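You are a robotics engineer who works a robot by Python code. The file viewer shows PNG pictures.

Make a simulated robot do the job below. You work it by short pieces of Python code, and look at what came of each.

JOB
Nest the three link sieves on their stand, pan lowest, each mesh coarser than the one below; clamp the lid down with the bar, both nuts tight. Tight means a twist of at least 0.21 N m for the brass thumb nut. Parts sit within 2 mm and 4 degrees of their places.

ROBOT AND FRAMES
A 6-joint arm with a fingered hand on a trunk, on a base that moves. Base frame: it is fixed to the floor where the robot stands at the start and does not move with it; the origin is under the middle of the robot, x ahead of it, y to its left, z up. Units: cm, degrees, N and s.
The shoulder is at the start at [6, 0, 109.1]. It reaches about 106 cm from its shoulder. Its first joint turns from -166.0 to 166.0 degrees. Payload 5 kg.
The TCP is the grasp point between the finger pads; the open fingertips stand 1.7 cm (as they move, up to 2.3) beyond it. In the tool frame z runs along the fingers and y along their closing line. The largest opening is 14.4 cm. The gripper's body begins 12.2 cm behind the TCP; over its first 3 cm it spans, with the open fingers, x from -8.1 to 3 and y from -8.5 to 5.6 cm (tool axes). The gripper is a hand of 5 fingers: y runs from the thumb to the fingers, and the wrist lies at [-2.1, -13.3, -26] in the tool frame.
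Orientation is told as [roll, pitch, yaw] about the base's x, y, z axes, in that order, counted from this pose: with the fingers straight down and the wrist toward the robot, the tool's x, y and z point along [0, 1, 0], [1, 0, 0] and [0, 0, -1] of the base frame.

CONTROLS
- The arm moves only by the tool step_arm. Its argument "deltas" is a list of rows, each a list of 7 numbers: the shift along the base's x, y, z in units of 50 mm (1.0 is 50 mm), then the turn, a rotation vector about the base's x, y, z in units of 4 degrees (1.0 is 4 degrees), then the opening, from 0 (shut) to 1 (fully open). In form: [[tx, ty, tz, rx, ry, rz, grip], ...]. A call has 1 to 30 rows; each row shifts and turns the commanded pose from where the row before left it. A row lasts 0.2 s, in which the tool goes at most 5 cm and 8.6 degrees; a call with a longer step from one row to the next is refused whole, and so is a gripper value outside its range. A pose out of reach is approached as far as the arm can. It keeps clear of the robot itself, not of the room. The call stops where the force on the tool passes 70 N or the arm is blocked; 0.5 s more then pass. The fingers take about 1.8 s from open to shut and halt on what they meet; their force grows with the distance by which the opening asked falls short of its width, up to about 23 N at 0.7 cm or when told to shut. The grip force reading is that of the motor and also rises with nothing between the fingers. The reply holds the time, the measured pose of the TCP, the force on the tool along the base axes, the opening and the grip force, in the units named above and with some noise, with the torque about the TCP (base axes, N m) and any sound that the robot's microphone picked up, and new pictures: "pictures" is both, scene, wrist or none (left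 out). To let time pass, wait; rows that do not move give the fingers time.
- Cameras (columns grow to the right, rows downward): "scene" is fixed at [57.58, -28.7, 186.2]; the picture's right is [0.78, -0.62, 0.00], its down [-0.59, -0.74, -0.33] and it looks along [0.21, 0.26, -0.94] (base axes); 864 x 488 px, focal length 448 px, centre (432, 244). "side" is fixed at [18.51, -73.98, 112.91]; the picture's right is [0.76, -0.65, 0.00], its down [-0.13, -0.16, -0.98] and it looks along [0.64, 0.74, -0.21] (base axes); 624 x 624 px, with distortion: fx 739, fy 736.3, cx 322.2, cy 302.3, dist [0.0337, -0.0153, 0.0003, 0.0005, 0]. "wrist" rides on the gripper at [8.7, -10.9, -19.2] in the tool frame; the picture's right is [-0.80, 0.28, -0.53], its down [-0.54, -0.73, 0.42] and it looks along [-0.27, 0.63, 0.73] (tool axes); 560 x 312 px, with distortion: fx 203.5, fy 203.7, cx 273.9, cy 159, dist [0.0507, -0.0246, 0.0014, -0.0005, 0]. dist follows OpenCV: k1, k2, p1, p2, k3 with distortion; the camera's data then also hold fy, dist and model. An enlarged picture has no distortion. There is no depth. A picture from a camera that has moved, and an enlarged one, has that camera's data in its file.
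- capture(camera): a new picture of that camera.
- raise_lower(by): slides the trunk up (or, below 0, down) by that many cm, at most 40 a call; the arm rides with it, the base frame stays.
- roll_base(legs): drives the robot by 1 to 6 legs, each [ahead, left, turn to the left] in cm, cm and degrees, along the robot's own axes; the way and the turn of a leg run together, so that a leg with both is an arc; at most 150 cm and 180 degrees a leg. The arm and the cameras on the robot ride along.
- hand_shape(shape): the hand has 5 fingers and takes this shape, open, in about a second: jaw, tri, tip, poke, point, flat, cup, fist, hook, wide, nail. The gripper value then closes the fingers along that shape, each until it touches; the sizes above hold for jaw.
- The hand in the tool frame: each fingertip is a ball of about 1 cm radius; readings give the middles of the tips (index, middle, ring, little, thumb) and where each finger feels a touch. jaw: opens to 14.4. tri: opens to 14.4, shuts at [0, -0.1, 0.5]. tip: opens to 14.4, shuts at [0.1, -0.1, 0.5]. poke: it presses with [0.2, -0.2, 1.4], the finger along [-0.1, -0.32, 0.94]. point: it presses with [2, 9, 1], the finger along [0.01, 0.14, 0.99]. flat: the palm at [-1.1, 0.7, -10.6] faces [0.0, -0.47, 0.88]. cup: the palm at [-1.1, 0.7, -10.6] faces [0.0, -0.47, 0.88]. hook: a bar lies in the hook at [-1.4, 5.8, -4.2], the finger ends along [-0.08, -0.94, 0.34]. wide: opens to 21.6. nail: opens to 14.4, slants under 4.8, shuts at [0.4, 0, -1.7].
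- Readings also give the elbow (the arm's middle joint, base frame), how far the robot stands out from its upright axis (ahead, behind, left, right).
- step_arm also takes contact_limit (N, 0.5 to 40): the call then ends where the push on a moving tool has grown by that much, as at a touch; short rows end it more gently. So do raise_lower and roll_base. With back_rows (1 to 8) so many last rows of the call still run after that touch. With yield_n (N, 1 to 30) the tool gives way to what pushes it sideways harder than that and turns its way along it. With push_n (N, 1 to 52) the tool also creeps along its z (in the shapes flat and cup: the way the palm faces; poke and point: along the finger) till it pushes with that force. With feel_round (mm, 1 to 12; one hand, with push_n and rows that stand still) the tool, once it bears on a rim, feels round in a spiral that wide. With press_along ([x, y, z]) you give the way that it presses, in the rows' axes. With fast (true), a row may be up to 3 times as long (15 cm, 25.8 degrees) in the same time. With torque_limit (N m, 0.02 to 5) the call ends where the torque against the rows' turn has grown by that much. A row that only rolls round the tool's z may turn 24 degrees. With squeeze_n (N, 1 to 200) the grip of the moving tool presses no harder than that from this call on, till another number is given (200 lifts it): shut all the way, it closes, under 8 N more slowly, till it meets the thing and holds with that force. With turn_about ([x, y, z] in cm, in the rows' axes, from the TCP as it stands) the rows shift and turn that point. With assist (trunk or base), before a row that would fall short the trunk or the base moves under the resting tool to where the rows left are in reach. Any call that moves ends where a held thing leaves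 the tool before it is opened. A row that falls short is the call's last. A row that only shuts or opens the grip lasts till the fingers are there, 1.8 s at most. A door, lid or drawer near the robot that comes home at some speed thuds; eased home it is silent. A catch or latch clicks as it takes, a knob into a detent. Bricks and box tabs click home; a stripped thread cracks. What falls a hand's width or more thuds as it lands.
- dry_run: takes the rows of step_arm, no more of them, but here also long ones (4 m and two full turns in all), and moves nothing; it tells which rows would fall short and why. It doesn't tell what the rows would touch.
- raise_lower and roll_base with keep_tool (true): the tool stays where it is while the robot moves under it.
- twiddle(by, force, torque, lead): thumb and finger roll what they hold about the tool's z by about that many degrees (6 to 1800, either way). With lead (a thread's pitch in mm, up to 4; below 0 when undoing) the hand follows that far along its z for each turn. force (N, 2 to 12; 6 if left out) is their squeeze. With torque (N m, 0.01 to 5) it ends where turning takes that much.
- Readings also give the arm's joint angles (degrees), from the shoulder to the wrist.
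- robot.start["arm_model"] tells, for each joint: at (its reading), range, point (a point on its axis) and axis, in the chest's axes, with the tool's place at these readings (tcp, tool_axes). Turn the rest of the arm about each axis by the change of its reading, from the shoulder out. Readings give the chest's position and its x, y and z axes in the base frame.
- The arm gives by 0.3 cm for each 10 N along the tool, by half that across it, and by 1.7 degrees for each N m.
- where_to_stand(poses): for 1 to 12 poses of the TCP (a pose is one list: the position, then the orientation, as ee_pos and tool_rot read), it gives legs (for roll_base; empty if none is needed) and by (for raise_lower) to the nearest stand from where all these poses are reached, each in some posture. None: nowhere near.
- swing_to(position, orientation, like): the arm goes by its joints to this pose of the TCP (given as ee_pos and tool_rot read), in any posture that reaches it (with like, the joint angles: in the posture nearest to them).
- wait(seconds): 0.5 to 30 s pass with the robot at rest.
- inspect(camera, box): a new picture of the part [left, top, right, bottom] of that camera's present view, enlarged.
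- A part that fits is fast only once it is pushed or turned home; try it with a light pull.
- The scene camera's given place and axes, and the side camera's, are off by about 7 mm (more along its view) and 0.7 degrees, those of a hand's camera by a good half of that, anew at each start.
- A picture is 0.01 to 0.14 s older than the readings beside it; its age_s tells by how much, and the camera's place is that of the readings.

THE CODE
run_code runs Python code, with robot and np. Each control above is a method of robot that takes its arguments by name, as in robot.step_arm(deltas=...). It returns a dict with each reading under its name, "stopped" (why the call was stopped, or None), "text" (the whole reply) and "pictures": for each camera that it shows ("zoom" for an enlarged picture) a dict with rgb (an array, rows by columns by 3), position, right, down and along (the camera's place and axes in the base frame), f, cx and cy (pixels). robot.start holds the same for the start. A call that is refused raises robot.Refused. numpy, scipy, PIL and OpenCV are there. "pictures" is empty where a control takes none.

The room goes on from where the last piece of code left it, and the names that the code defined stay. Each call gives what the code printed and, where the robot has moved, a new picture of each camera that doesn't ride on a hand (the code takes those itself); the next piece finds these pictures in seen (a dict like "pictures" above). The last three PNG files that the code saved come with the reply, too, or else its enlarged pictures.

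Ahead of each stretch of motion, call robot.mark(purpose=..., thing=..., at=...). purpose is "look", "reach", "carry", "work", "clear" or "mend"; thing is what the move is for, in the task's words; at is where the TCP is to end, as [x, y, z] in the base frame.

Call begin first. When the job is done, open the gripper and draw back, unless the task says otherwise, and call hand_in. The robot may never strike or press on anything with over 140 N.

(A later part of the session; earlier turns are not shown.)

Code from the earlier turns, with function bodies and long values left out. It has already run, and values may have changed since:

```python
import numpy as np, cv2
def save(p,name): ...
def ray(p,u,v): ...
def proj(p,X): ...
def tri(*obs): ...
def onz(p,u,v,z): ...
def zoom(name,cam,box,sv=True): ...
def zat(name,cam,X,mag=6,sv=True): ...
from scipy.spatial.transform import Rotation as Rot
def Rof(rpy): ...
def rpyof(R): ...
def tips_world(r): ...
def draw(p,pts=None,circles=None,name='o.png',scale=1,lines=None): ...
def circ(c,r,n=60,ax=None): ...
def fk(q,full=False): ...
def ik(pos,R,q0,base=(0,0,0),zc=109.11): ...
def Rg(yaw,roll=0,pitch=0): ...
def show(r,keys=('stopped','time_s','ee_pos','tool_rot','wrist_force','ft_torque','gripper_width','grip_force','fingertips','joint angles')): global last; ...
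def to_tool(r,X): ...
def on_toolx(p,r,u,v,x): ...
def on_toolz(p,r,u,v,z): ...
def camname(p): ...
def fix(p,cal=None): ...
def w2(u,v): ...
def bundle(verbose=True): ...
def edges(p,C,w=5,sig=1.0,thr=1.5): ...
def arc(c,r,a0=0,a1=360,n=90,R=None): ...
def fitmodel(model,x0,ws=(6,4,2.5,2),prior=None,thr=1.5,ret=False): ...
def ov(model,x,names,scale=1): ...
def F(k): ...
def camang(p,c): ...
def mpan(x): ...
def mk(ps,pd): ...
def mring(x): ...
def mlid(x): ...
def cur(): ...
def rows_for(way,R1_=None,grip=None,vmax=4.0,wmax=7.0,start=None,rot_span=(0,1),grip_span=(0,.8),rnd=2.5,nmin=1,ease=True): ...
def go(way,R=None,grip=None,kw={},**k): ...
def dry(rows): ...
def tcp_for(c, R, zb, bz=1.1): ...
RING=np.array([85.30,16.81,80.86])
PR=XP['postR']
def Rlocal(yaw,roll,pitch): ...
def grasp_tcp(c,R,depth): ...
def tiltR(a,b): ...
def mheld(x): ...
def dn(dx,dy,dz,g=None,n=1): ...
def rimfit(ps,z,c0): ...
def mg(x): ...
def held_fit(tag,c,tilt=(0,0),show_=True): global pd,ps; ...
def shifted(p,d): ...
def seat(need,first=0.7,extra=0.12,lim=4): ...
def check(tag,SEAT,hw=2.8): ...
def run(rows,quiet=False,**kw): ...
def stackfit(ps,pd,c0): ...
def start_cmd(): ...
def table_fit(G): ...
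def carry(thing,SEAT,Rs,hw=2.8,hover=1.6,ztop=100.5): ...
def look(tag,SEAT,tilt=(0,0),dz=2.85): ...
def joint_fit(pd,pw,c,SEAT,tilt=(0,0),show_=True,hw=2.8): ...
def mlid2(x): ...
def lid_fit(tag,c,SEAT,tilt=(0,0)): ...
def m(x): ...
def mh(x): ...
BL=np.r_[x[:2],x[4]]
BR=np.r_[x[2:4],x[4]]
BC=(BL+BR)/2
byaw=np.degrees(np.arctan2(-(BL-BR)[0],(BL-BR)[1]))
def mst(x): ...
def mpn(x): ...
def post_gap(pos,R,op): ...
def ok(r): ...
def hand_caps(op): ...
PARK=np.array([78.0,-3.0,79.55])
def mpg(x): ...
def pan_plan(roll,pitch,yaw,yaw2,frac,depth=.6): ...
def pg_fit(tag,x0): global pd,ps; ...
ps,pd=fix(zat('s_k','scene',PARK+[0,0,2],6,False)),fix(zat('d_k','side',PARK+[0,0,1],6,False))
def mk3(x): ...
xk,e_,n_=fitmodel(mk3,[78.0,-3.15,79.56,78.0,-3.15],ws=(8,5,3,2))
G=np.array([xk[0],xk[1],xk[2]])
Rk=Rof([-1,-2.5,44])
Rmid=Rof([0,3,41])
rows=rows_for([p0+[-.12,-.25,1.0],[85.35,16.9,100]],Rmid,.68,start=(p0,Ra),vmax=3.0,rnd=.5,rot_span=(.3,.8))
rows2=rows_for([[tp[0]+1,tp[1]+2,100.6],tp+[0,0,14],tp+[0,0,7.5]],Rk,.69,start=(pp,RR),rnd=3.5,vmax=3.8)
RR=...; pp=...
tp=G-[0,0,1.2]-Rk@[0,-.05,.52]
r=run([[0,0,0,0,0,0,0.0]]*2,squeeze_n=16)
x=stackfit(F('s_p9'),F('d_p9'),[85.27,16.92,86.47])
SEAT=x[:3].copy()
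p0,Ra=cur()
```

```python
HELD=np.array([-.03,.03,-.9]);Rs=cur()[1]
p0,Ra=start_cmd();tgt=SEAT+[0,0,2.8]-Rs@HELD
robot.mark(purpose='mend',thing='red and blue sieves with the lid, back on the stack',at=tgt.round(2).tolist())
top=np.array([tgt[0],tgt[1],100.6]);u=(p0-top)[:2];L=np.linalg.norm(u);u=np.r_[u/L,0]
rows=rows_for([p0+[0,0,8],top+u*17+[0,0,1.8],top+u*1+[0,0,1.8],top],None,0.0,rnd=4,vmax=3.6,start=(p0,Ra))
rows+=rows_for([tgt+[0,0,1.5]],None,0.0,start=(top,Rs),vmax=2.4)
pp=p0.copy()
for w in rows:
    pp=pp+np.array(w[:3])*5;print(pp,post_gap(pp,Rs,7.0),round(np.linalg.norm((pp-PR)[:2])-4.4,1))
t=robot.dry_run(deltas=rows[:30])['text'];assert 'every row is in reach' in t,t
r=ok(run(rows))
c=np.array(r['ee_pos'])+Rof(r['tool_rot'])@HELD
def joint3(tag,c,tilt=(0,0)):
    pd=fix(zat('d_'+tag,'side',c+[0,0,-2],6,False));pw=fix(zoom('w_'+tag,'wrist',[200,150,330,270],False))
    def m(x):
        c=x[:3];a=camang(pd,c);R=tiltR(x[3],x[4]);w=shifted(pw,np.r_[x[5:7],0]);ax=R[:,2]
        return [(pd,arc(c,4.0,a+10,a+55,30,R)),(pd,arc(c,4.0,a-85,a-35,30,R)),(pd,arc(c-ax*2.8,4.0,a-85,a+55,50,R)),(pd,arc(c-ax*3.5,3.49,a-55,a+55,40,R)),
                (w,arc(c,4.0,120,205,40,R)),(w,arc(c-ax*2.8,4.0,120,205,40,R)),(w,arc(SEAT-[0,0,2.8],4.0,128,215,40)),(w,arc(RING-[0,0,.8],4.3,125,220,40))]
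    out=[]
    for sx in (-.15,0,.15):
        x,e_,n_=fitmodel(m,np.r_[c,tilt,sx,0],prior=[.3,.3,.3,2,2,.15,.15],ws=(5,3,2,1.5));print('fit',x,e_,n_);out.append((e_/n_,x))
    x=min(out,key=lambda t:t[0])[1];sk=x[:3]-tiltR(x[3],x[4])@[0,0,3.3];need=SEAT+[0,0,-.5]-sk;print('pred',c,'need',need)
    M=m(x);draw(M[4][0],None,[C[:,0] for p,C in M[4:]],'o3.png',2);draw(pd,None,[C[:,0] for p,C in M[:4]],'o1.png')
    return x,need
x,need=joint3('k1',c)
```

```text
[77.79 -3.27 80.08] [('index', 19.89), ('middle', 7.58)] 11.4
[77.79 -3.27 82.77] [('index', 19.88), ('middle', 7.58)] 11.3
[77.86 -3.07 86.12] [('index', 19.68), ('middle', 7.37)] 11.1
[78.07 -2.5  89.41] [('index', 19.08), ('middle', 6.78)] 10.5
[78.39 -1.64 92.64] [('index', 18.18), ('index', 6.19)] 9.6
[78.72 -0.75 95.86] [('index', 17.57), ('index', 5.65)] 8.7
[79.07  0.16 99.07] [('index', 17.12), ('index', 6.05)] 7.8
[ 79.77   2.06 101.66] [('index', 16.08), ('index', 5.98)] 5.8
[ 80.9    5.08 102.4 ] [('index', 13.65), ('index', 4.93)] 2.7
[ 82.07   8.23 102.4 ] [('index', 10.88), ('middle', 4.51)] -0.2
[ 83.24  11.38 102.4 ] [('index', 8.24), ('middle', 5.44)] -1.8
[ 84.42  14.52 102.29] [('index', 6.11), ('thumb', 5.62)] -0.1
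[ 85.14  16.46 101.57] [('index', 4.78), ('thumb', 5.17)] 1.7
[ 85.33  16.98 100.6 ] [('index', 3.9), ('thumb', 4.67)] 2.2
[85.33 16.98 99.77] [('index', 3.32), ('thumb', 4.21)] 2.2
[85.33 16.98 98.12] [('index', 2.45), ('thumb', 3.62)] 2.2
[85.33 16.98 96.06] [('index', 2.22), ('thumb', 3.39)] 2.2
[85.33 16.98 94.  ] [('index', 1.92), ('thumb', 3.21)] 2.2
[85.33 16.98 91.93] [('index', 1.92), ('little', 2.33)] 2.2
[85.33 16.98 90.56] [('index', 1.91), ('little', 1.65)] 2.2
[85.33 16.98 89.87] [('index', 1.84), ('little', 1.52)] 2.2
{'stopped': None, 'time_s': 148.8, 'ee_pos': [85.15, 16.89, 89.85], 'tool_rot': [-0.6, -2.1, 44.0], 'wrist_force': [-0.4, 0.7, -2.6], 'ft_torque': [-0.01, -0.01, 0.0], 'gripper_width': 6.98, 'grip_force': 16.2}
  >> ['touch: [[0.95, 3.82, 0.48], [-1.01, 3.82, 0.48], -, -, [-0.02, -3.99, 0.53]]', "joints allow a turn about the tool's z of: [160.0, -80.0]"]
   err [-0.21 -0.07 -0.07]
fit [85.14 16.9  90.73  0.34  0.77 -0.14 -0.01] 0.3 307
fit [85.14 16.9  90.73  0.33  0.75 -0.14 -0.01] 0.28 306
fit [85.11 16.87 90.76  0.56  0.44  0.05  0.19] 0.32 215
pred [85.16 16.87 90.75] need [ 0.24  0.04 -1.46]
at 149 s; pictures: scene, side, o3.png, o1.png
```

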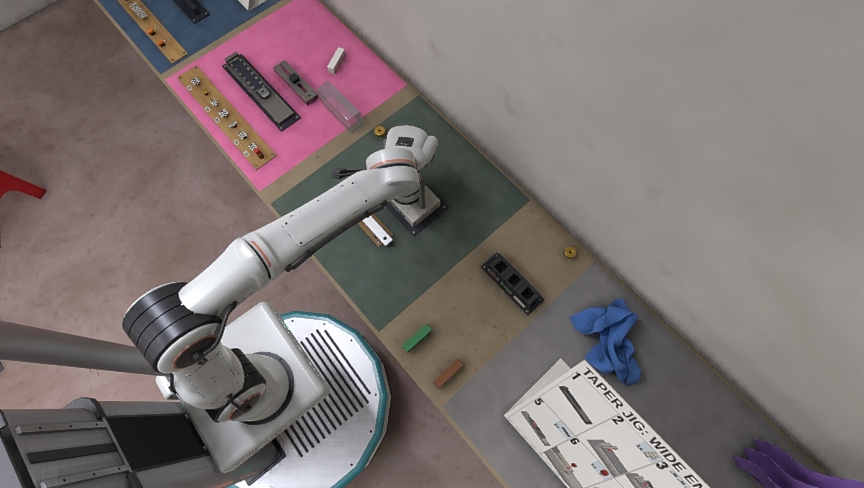

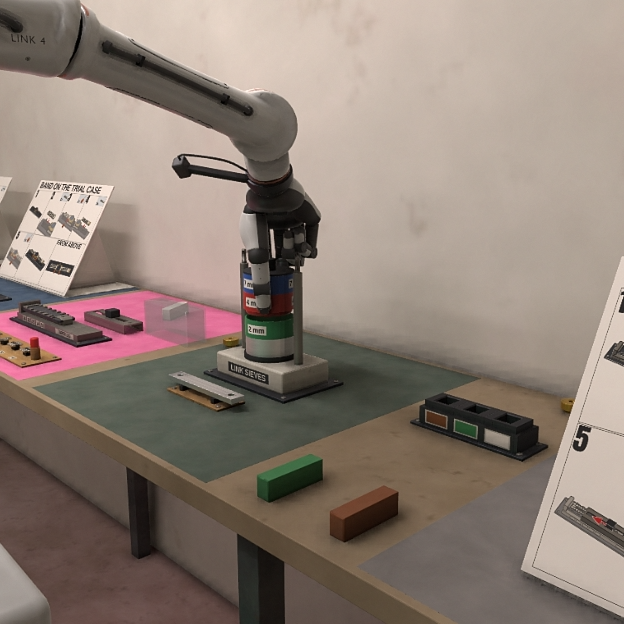

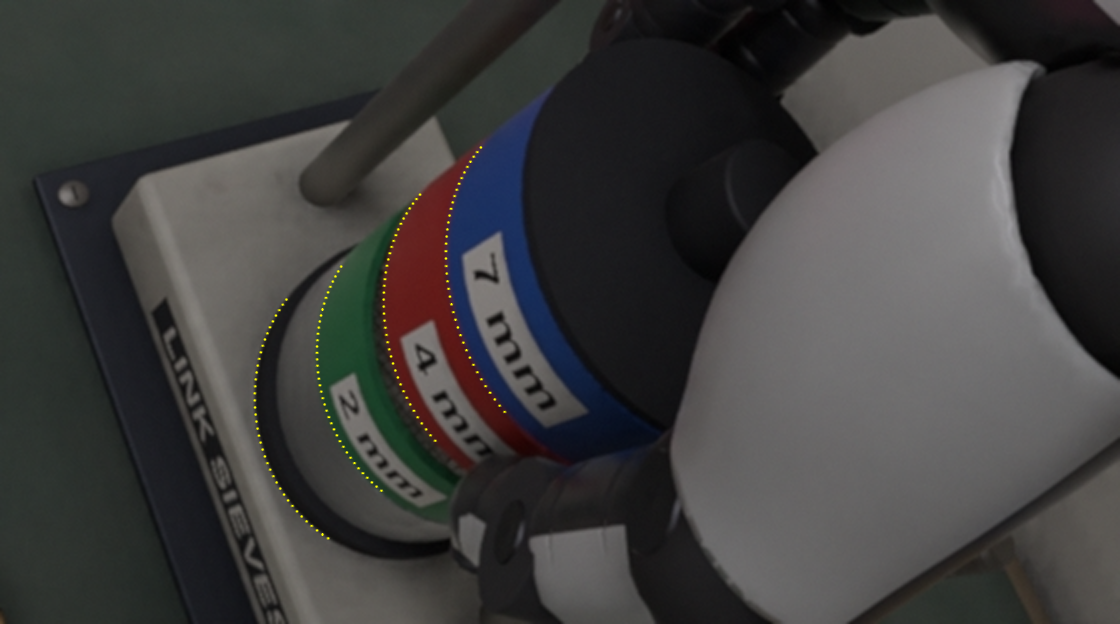

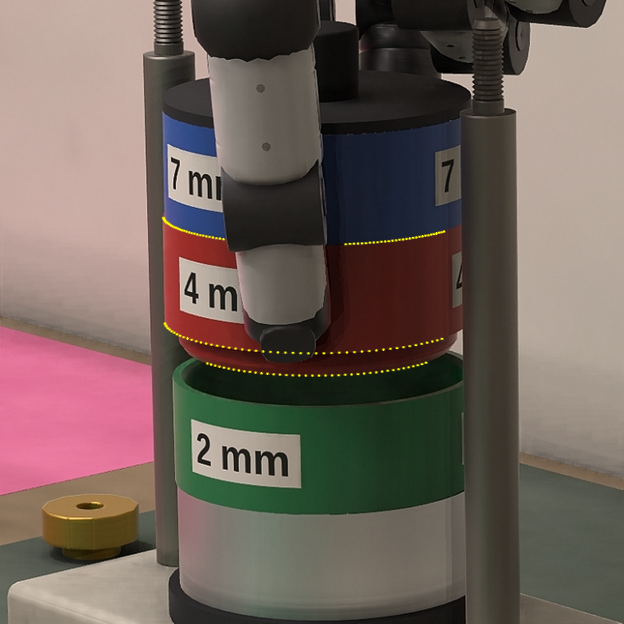

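```python
rows=[[.10/5/2,-.08/5/2,-.28/5,-.15/4,-.35/4,0,0]]*2+dn(0,0,-1.1,n=5)
r=run(rows,contact_limit=6)
x,need=joint3('k2',SEAT+[0,-.05,2.85])
```

```text
{'stopped': None, 'time_s': 150.7, 'ee_pos': [85.23, 16.85, 88.33], 'tool_rot': [-1.5, -2.4, 44.0], 'wrist_force': [-0.3, -0.1, 2.9], 'ft_torque': [-0.1, 0.1, -0.01], 'gripper_width': 6.98, 'grip_force': 16.1}
  >> ['touch: [[1.06, 3.83, 0.51], [-1.07, 3.8, 0.47], -, -, [-0.02, -3.94, 0.51]]', "joints allow a turn about the tool's z of: [20.0, -80.0]"]
   err [-0.23 -0.03  0.07]
fit [85.5  17.15 89.18 -0.21  0.21 -0.    0.01] 0.29 217
fit [85.26 16.88 89.24 -0.31  0.78  0.    0.01] 0.27 267
fit [85.26 16.88 89.24 -0.32  0.8   0.    0.01] 0.28 266
pred [85.34 16.91 89.32] need [0.13 0.1  0.03]
at 151 s; pictures: scene, side, o3.png, o1.png
```

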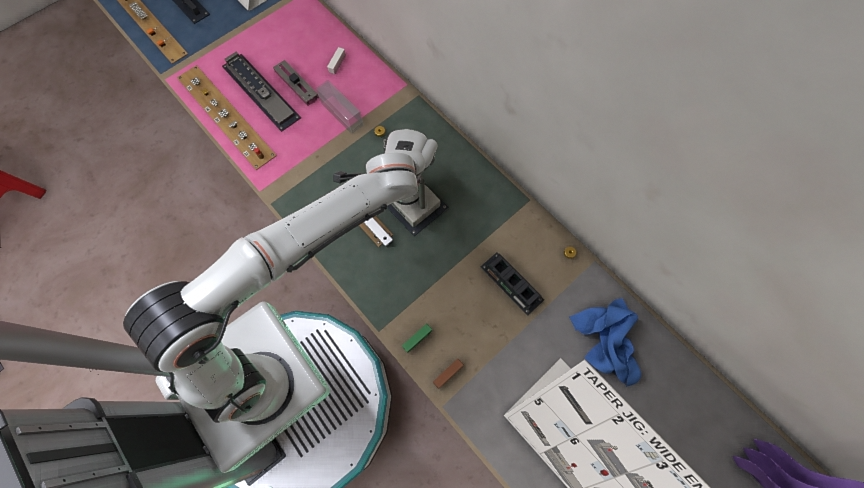

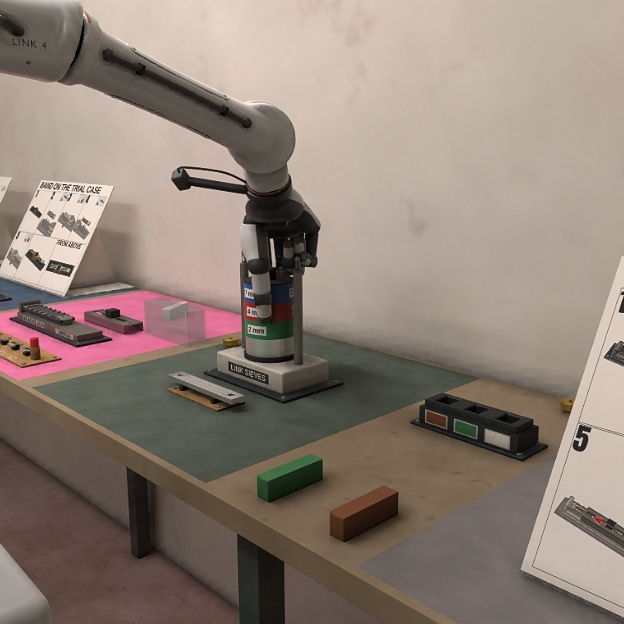

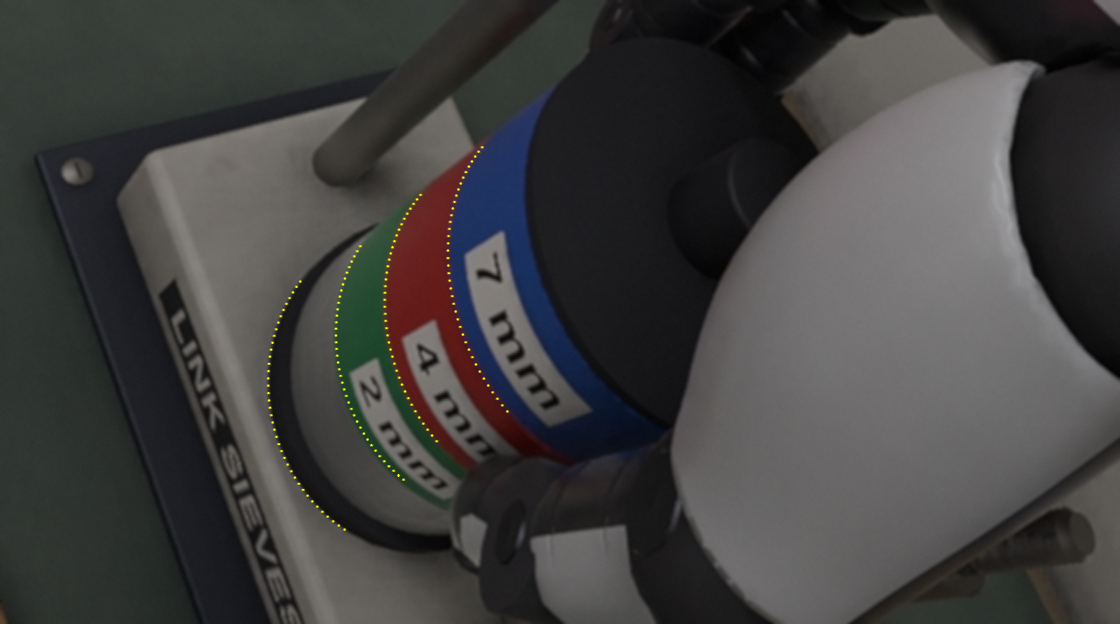

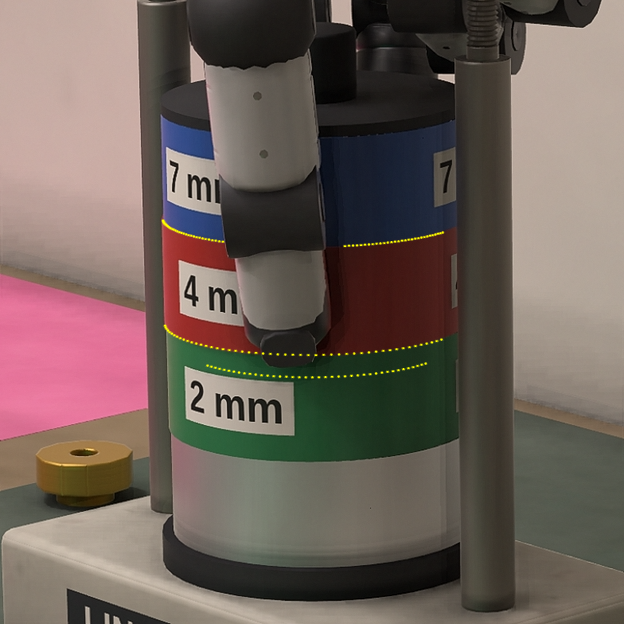

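```python
def levels(pd,pw=None,ps=None,show_=True):
    zs=[80.86,83.66,86.46,89.26,92.07]
    def m(x):
        out=[];w=shifted(pw,np.r_[x[10:12],0]) if pw is not None else None
        for i,z in enumerate(zs):
            c=np.r_[x[2*i:2*i+2],z];a=camang(pd,c);h=2.8 if i<4 else .3
            out.append((pd,arc(c,4.0,a-85,a+55,50)))
            if i<4:  # left silhouette
                t=np.radians(a-88);e=c+4*np.array([np.cos(t),np.sin(t),0]);s=np.linspace(.4,2.4,14)
                out.append((pd,np.stack([e+np.outer(s,[0,0,1]),e+np.outer(s+.02,[0,0,1])],1)))
            else: out.append((pd,arc(c+[0,0,.3],4.0,a-135,a-60,30)))
            for cam in (w,ps):
                if cam is None: continue
                b=camang(cam,c);out.append((cam,arc(c,4.0,b-65,b+(30 if cam is w else 60),40)))
                if i==4: out.append((cam,arc(c+[0,0,.3],4.0,b-130,b-75,30) if cam is w else arc(c+[0,0,.3],4.0,b+90,b+270,60)))
        if w is not None: out.append((w,arc(RING-[0,0,.8],4.3,115,220,60)))
        return out
    x,e_,n_=fitmodel(m,np.r_[np.tile(RING[:2]+[0,.07],5),0,0],prior=[.15]*12,ws=(3,2,2,1.5));print(e_,n_,x[10:])
    for nm,c in zip(['pan','green','red','blue','lid'],x[:10].reshape(5,2)): print(nm,(c-RING[:2]).round(3))
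    if show_:
        M=m(x);draw(pd,None,[C[:,0] for p,C in M if p is pd],'o1.png')
        o=[(p,C) for p,C in M if p is not pd];draw(o[0][0],None,[C[:,0] for p,C in o],'o3.png',2 if pw is not None else 1)
    return x
x=levels(F('d_k2'),F('w_k2'))
```

```text
0.25 593 [0.01 0.03]
pan [0.02 0.07]
green [0.   0.11]
red [-0.07  0.09]
blue [0.01 0.12]
lid [0.08 0.2 ]
at 151 s; pictures: o1.png, o3.png
```

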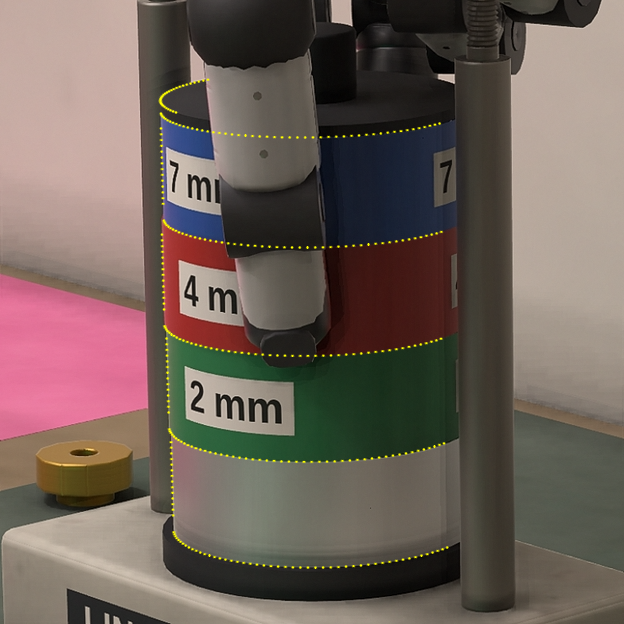

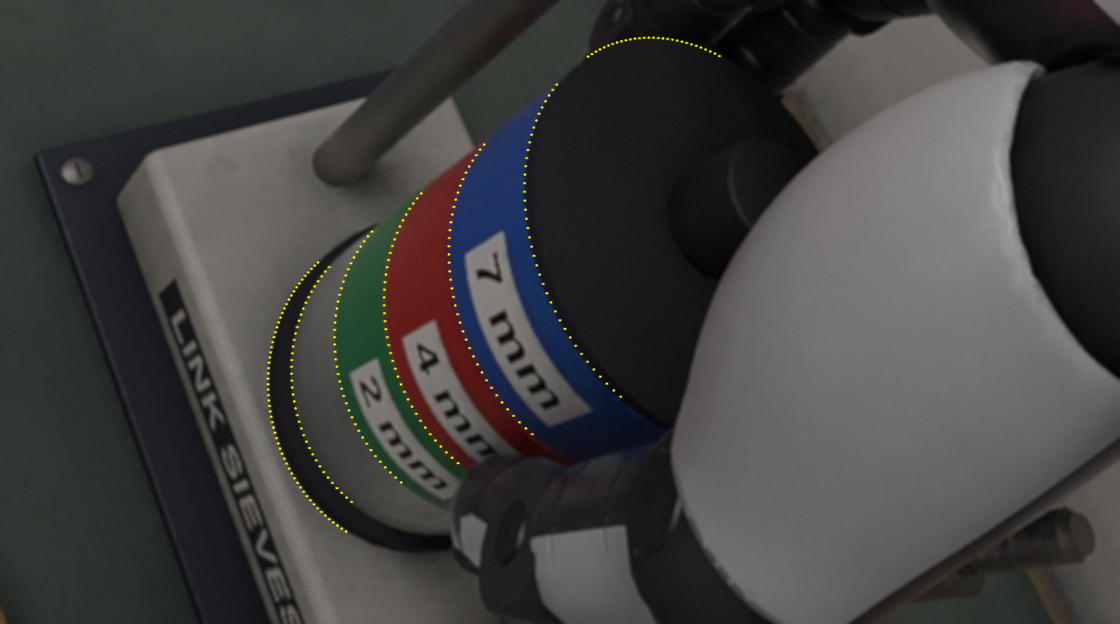

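```python
r=run(dn(0,-.18,.14)+dn(0,0,0),contact_limit=6)
pd=fix(zat('d_k3','side',SEAT+[0,0,.8],6,False));pw=fix(zoom('w_k3','wrist',[200,150,330,270],False))
x=levels(pd,pw)
```

```text
{'stopped': None, 'time_s': 151.3, 'ee_pos': [85.27, 16.7, 88.24], 'tool_rot': [-1.4, -2.4, 43.9], 'wrist_force': [0.2, 1.3, 0.2], 'ft_torque': [-0.03, 0.03, -0.02], 'gripper_width': 7.0, 'grip_force': 15.5}
  >> ['touch: [[0.99, 3.83, 0.45], [-1.03, 3.77, 0.55], -, -, [0.11, -4.01, 0.41]]', "joints allow a turn about the tool's z of: [20.0, -80.0]"]
   err [-0.19 -0.   -0.16]
0.24 587 [-0.1   0.08]
pan [0.02 0.04]
green [-0.01  0.05]
red [-0.06 -0.01]
blue [0.02 0.01]
lid [0.08 0.1 ]
at 151 s; pictures: scene, side, o1.png, o3.png
```

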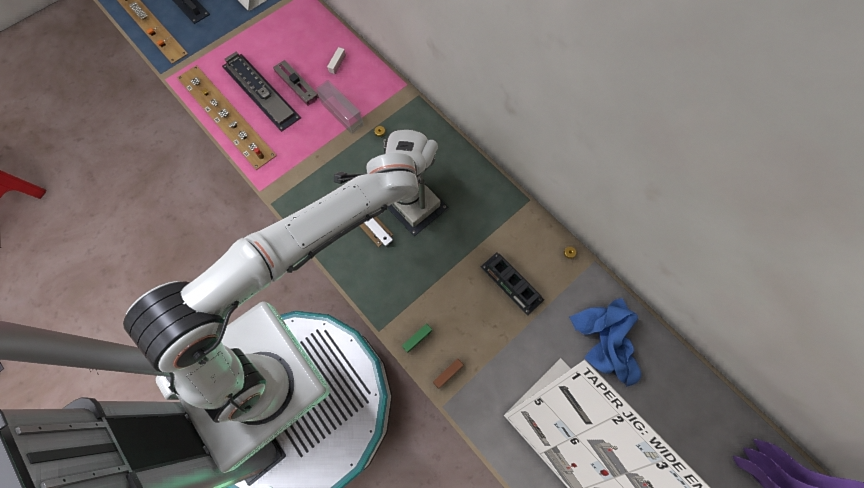

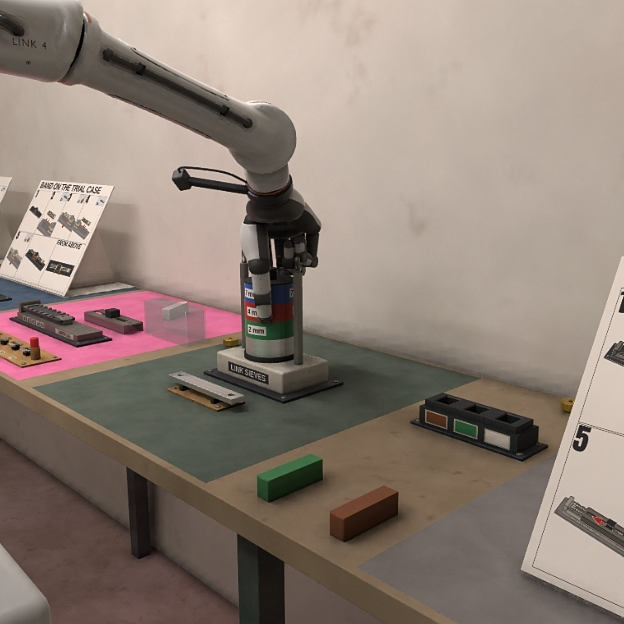

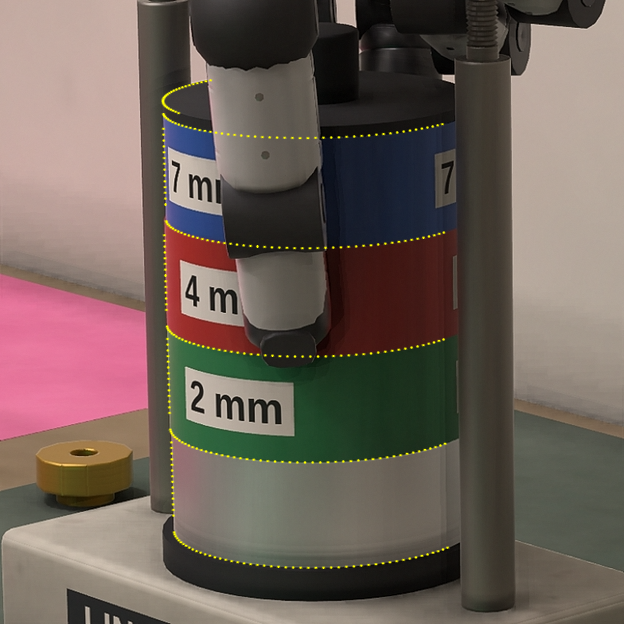

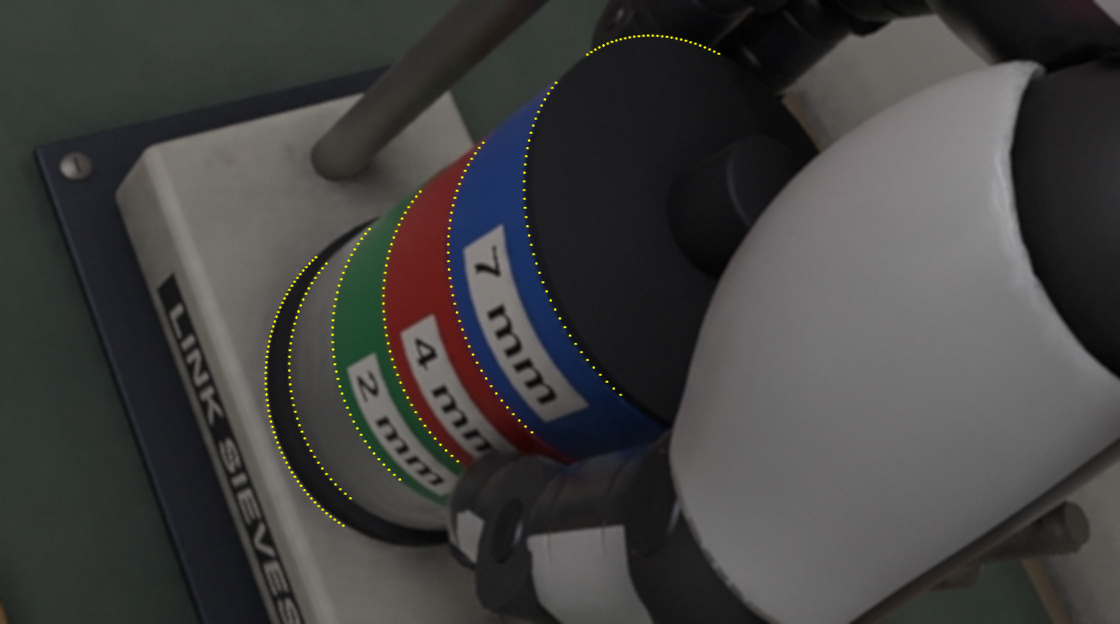

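```python
p0,Ra=cur()
robot.mark(purpose='clear',thing='sieve stack',at=[85.3,16.75,99.5])
r=ok(run([[0,0,0,0,0,0,.68]]*2));assert r['grip_force']<1 and r['gripper_width']>9
r=ok(run(rows_for([[85.3,16.75,99.5]],None,.68,vmax=3.0,start=(p0,Ra))))
Rb=Rof([0,0,byaw]);tp=np.array([BC[0],BC[1],78.27]);back=Rb@[0,-1,0]
robot.mark(purpose='reach',thing='bar',at=tp.round(2).tolist())
p0,Ra=start_cmd()
rows=rows_for([[tp[0]-2.5,tp[1],99.6],tp+back*2+[0,0,9],tp+back*.3+[0,0,2.6]],Rb,.25,rnd=3,rot_span=(.05,.6),grip_span=(.05,.55),start=(p0,Ra),vmax=3.5)
pp,RR=p0.copy(),Ra.copy()
for w in rows:
    pp=pp+np.array(w[:3])*5;RR=Rot.from_rotvec(np.radians(np.array(w[3:6])*4)).as_matrix()@RR;print(pp,round(w[6],2),rpyof(RR)[2].round(),post_gap(pp,RR,9.8))
t=robot.dry_run(deltas=rows)['text'];assert 'every row is in reach' in t,t
r=ok(run(rows))
pd=fix(zat('d_k4','side',RING+[0,0,6],6,False));ps=fix(zat('s_k4','scene',RING+[0,0,8],6,False))
save(pd,'o1.png');save(ps,'o2.png')
```

```text
{'stopped': None, 'time_s': 153.1, 'ee_pos': [85.23, 16.71, 88.22], 'tool_rot': [-1.4, -2.5, 44.1], 'wrist_force': [0.5, -0.1, -0.9], 'ft_torque': [-0.03, -0.04, 0.01], 'gripper_width': 9.79, 'grip_force': 0.1}
  >> ['mean force: [-0.15, 0.16, 0.14]', "joints allow a turn about the tool's z of: [20.0, -80.0]"]
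   err [-0.23  0.01 -0.18]
{'stopped': None, 'time_s': 154.8, 'ee_pos': [85.46, 16.53, 99.64], 'tool_rot': [-1.6, -2.5, 44.0], 'wrist_force': [-0.3, 0.1, 0.1], 'ft_torque': [0.01, 0.0, 0.02], 'gripper_width': 9.79, 'grip_force': 0.0}
  >> ["joints allow a turn about the tool's z of: [140.0, -70.0]"]
   err [-0.03 -0.22 -0.02]
[84.15 16.68 99.59] 0.68 44.0 [('index', 2.81), ('thumb', 5.21)]
[81.81 16.67 99.59] 0.63 40.0 [('index', 2.06), ('thumb', 7.7)]
[78.88 16.66 99.59] 0.55 33.0 [('index', 2.55), ('middle', 7.66)]
[75.96 16.64 99.6 ] 0.48 27.0 [('index', 4.26), ('middle', 7.75)]
[73.03 16.62 99.58] 0.4 20.0 [('index', 6.5), ('middle', 8.63)]
[70.66 16.6  98.19] 0.32 13.0 [('index', 7.88), ('middle', 8.95)]
[70.46 16.57 95.3 ] 0.25 7.0 [('index', 7.5), ('middle', 7.93)]
[70.58 16.54 92.37] 0.25 3.0 [('index', 7.21), ('middle', 7.02)]
[70.72 16.51 89.45] 0.25 3.0 [('index', 7.11), ('middle', 6.55)]
[71.08 16.51 86.55] 0.25 3.0 [('index', 6.81), ('middle', 6.27)]
[71.74 16.55 83.7 ] 0.25 3.0 [('index', 6.25), ('middle', 5.81)]
[72.24 16.58 81.81] 0.25 3.0 [('index', 5.84), ('middle', 5.48)]
[72.49 16.59 80.87] 0.25 3.0 [('index', 5.64), ('middle', 5.33)]
{'stopped': None, 'time_s': 158.3, 'ee_pos': [72.62, 16.57, 80.7], 'tool_rot': [0.3, 0.1, 4.0], 'wrist_force': [-0.1, 0.0, -0.3], 'ft_torque': [-0.02, 0.04, 0.0], 'gripper_width': 3.58, 'grip_force': 0.0}
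  >> ["joints allow a turn about the tool's z of: [200.0, 0.0]"]
   err [-0.04 -0.09 -0.24]
at 158 s; pictures: scene, side, o1.png, o2.png
```

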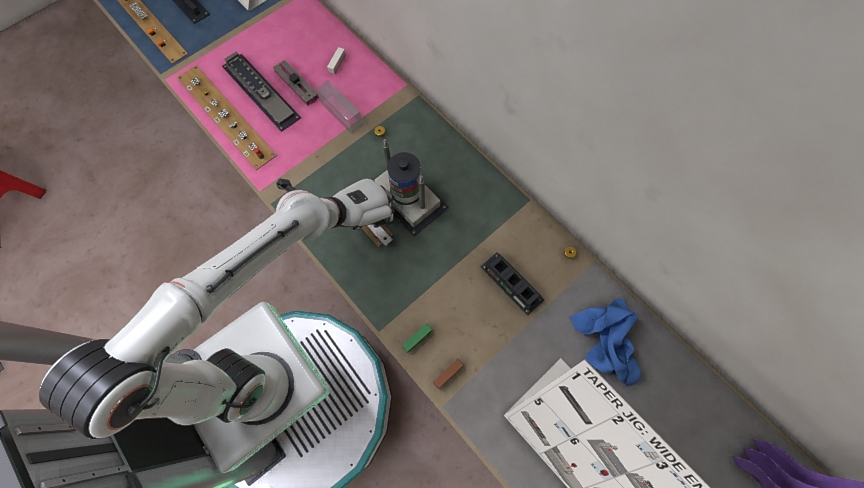

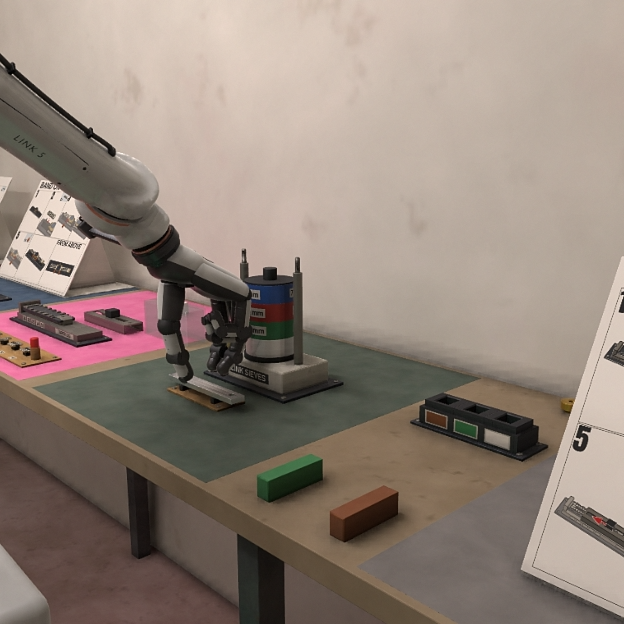

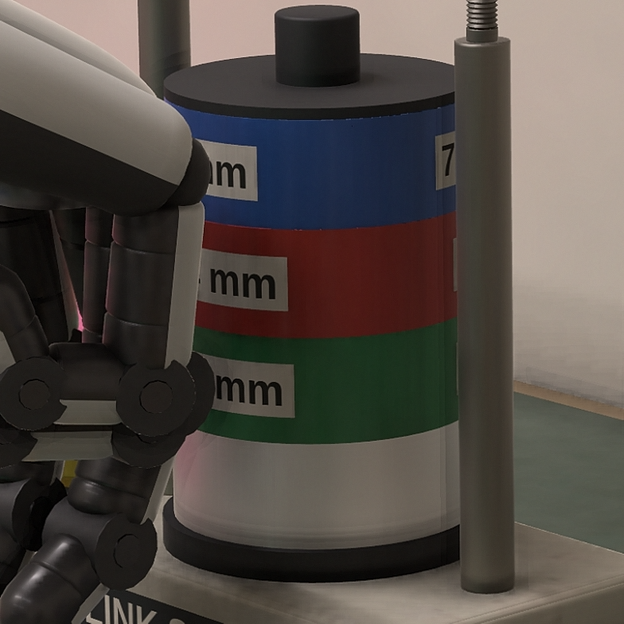

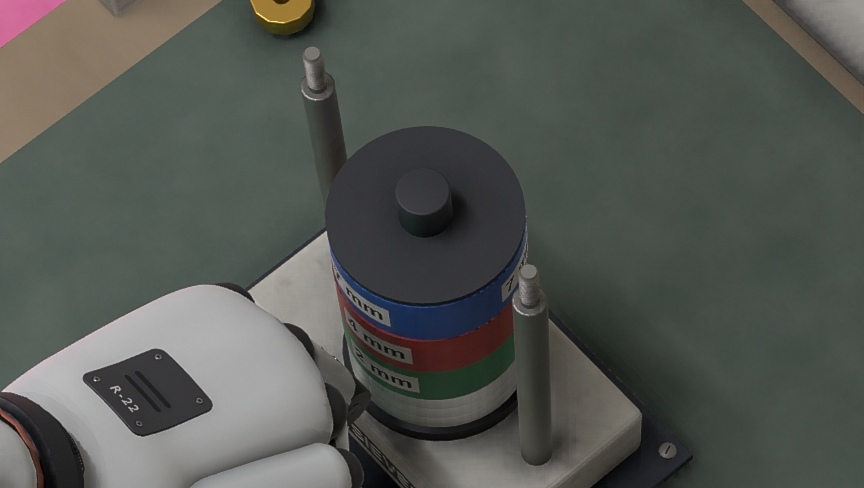

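```python
p0,Ra=start_cmd();print(p0)
r=go([tp+back*.2],Rof([0,0,byaw+.15]),vmax=.6,start=(p0,Ra),kw=dict(contact_limit=3))
print(r['fingertips'])
r=run(dn(.15,.01,0,g=0.0)+[[0,0,0,0,0,0,0.0]]*2,squeeze_n=16);print(r['fingertips'])
T=tips_world(r);print(T[[0,1,4]])
p=fix(zoom('w_bar1','wrist',[180,130,350,280],False)); draw(p,list(T[[0,1,4]])+[BL,BR,BC],None,'o3.png',2)
p=fix(zat('d_bar1','side',BC+[0,0,1],6,False)); draw(p,list(T[[0,1,4]])+[BL,BR],None,'o1.png',1)
p=fix(zat('s_bar1','scene',BC,6,False)); draw(p,[BL,BR],None,'o2.png',1)
```

```text
[72.54 16.58 80.79]
{'stopped': None, 'time_s': 160.0, 'ee_pos': [72.77, 16.6, 78.48], 'tool_rot': [-0.1, -0.2, 3.3], 'wrist_force': [-0.5, -0.3, 0.9], 'ft_torque': [0.03, -0.02, -0.01], 'gripper_width': 3.58, 'grip_force': 0.0}
  >> ["joints allow a turn about the tool's z of: [200.0, 0.0]"]
   err [ 0.06 -0.07  0.06]
[[1.21, 2.78, 0.41], [-1.34, 2.81, 0.62], [-3.5, -0.98, -7.81], [-5.13, -1.12, -8.75], [-0.02, -2.96, 0.37]]
{'stopped': None, 'time_s': 161.1, 'ee_pos': [72.75, 16.47, 78.58], 'tool_rot': [-0.1, -0.2, 3.3], 'wrist_force': [0.4, -0.1, 0.1], 'ft_torque': [0.02, -0.03, 0.0], 'gripper_width': 2.1, 'grip_force': 16.3}
  >> ['mean force: [-0.13, -0.06, -0.14]', 'touch: [[1.23, 1.2, 0.61], [-1.21, 1.15, 0.43], -, -, [0.08, -1.25, 0.53]]', "joints allow a turn about the tool's z of: [200.0, 0.0]"]
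   err [-0.11 -0.21  0.16]
[[1.18, 2.01, 0.56], [-1.19, 2.01, 0.46], [-3.46, -0.94, -7.92], [-5.09, -1.22, -8.91], [-0.04, -2.2, 0.4]]
[[74.69 17.76 78.02]
 [74.83 15.4  78.13]
 [70.56 16.3  78.17]]
at 161 s; pictures: scene, side, o3.png, o1.png, o2.png
```

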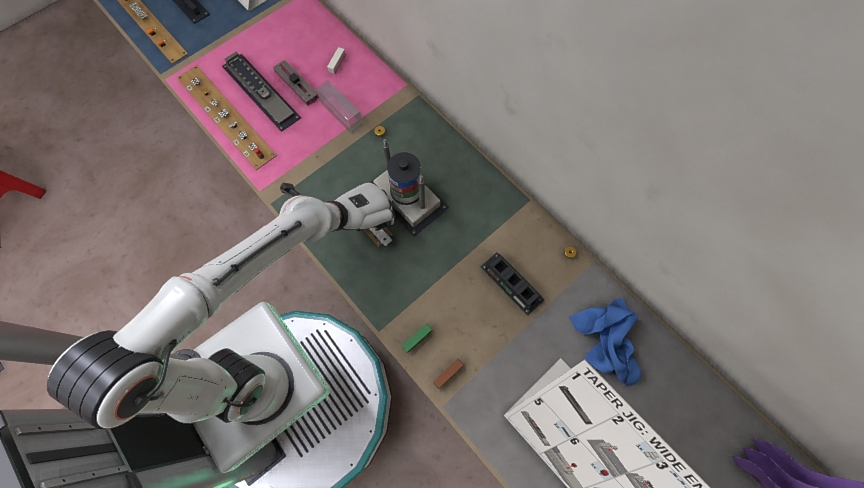

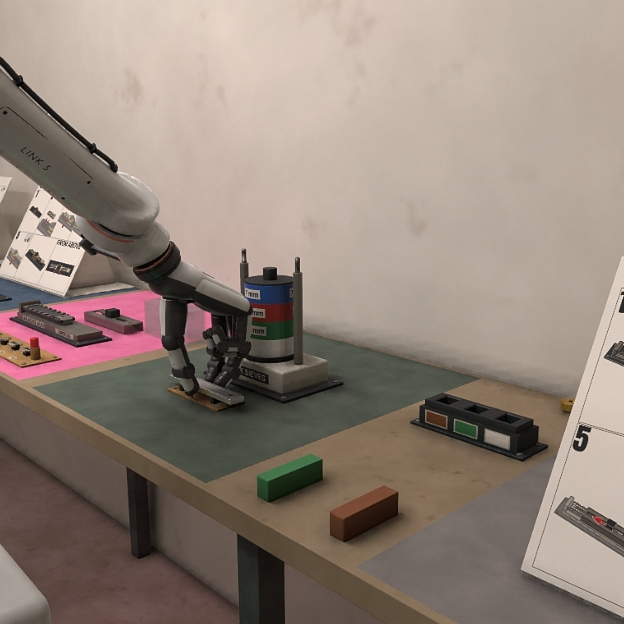

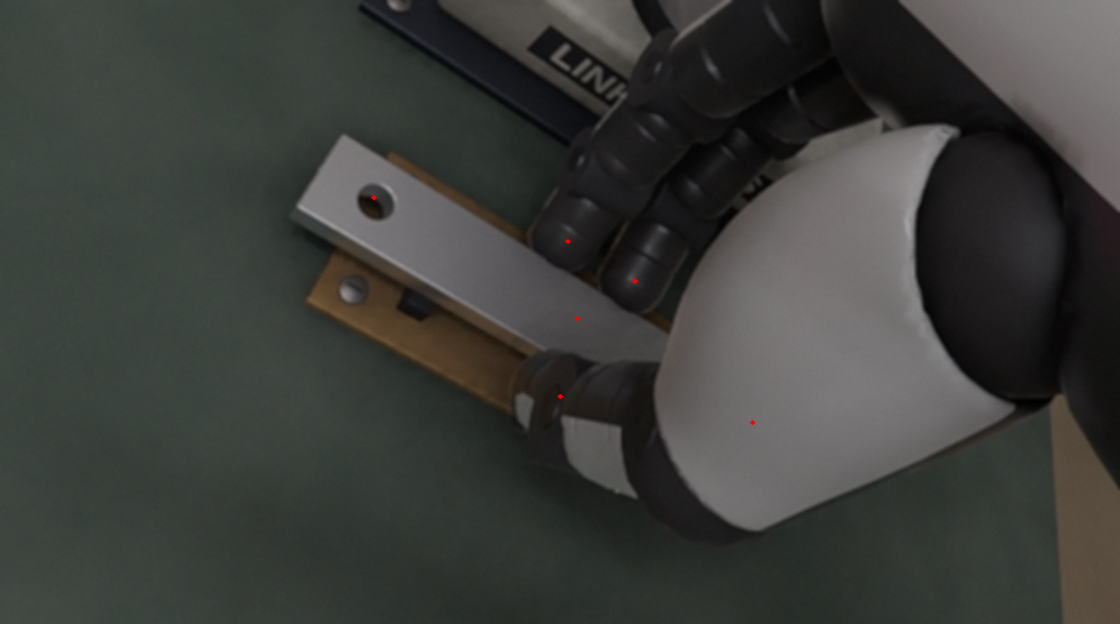

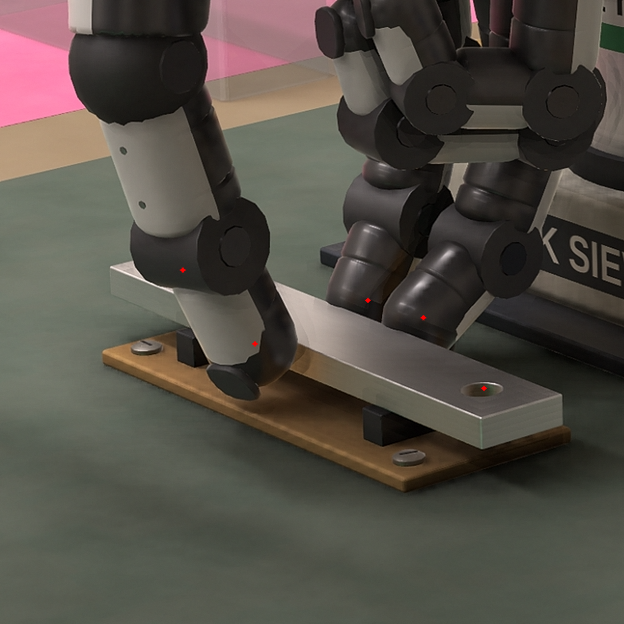

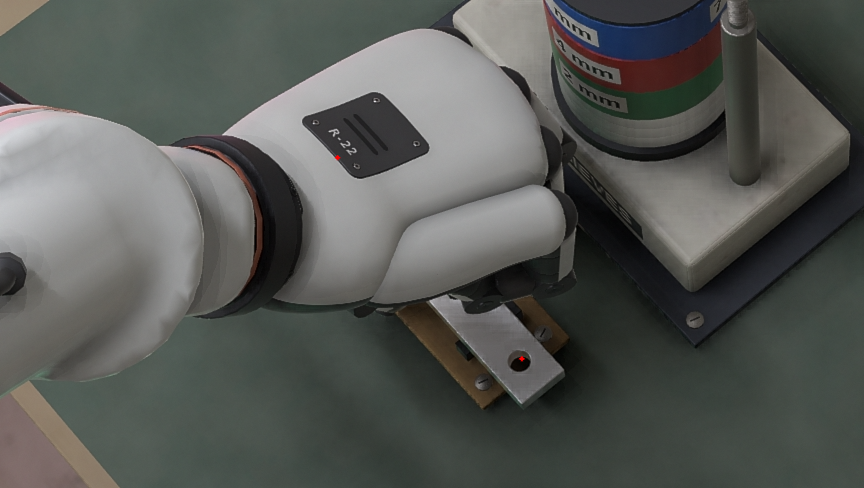

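```python
r=run([[0,0,0,0,0,0,.23]]*2)
assert r['grip_force']<1.5
r=run(dn(0,.05,-.28,n=1)+dn(0,0,0),contact_limit=4)
r=run([[0,0,0,0,0,0,0.0]]*2,squeeze_n=16);print(r['fingertips'])
T=tips_world(r);print(T[[0,1,4]])
p=fix(zat('d_bar1','side',BC+[0,0,1],6,False)); draw(p,list(T[[0,1,4]])+[BL,BR],None,'o1.png',1)
```

```text
{'stopped': None, 'time_s': 162.4, 'ee_pos': [72.76, 16.47, 78.59], 'tool_rot': [-0.1, -0.2, 3.3], 'wrist_force': [-0.1, -1.0, 0.2], 'ft_torque': [0.0, 0.03, -0.02], 'gripper_width': 3.34, 'grip_force': 0.2}
  >> ['mean force: [0.12, 0.07, 0.05]', "joints allow a turn about the tool's z of: [200.0, 0.0]"]
   err [-0.1  -0.21  0.17]
{'stopped': None, 'time_s': 163.1, 'ee_pos': [72.76, 16.56, 78.18], 'tool_rot': [-0.1, -0.2, 3.3], 'wrist_force': [-0.4, -0.4, -0.6], 'ft_torque': [0.01, -0.01, 0.01], 'gripper_width': 3.34, 'grip_force': 0.1}
  >> ["joints allow a turn about the tool's z of: [200.0, 0.0]"]
   err [-0.1  -0.17  0.04]
{'stopped': None, 'time_s': 164.4, 'ee_pos': [72.73, 16.56, 78.19], 'tool_rot': [-0.1, -0.2, 3.3], 'wrist_force': [-0.8, 0.1, -0.8], 'ft_torque': [-0.01, -0.01, -0.01], 'gripper_width': 2.16, 'grip_force': 16.1}
  >> ['mean force: [-0.25, 0.17, 0.4]', 'touch: [[1.26, 1.23, 0.53], [-1.27, 1.15, 0.53], -, -, [0.17, -1.37, 0.5]]', "joints allow a turn about the tool's z of: [200.0, 0.0]"]
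   err [-0.13 -0.17  0.05]
[[1.29, 1.96, 0.52], [-1.28, 2.01, 0.51], [-3.47, -1.02, -8.42], [-5.09, -0.99, -9.25], [0.15, -2.08, 0.44]]
[[74.61 17.96 77.67]
 [74.81 15.4  77.69]
 [70.65 16.59 77.74]]
at 164 s; pictures: scene, side, o1.png
```

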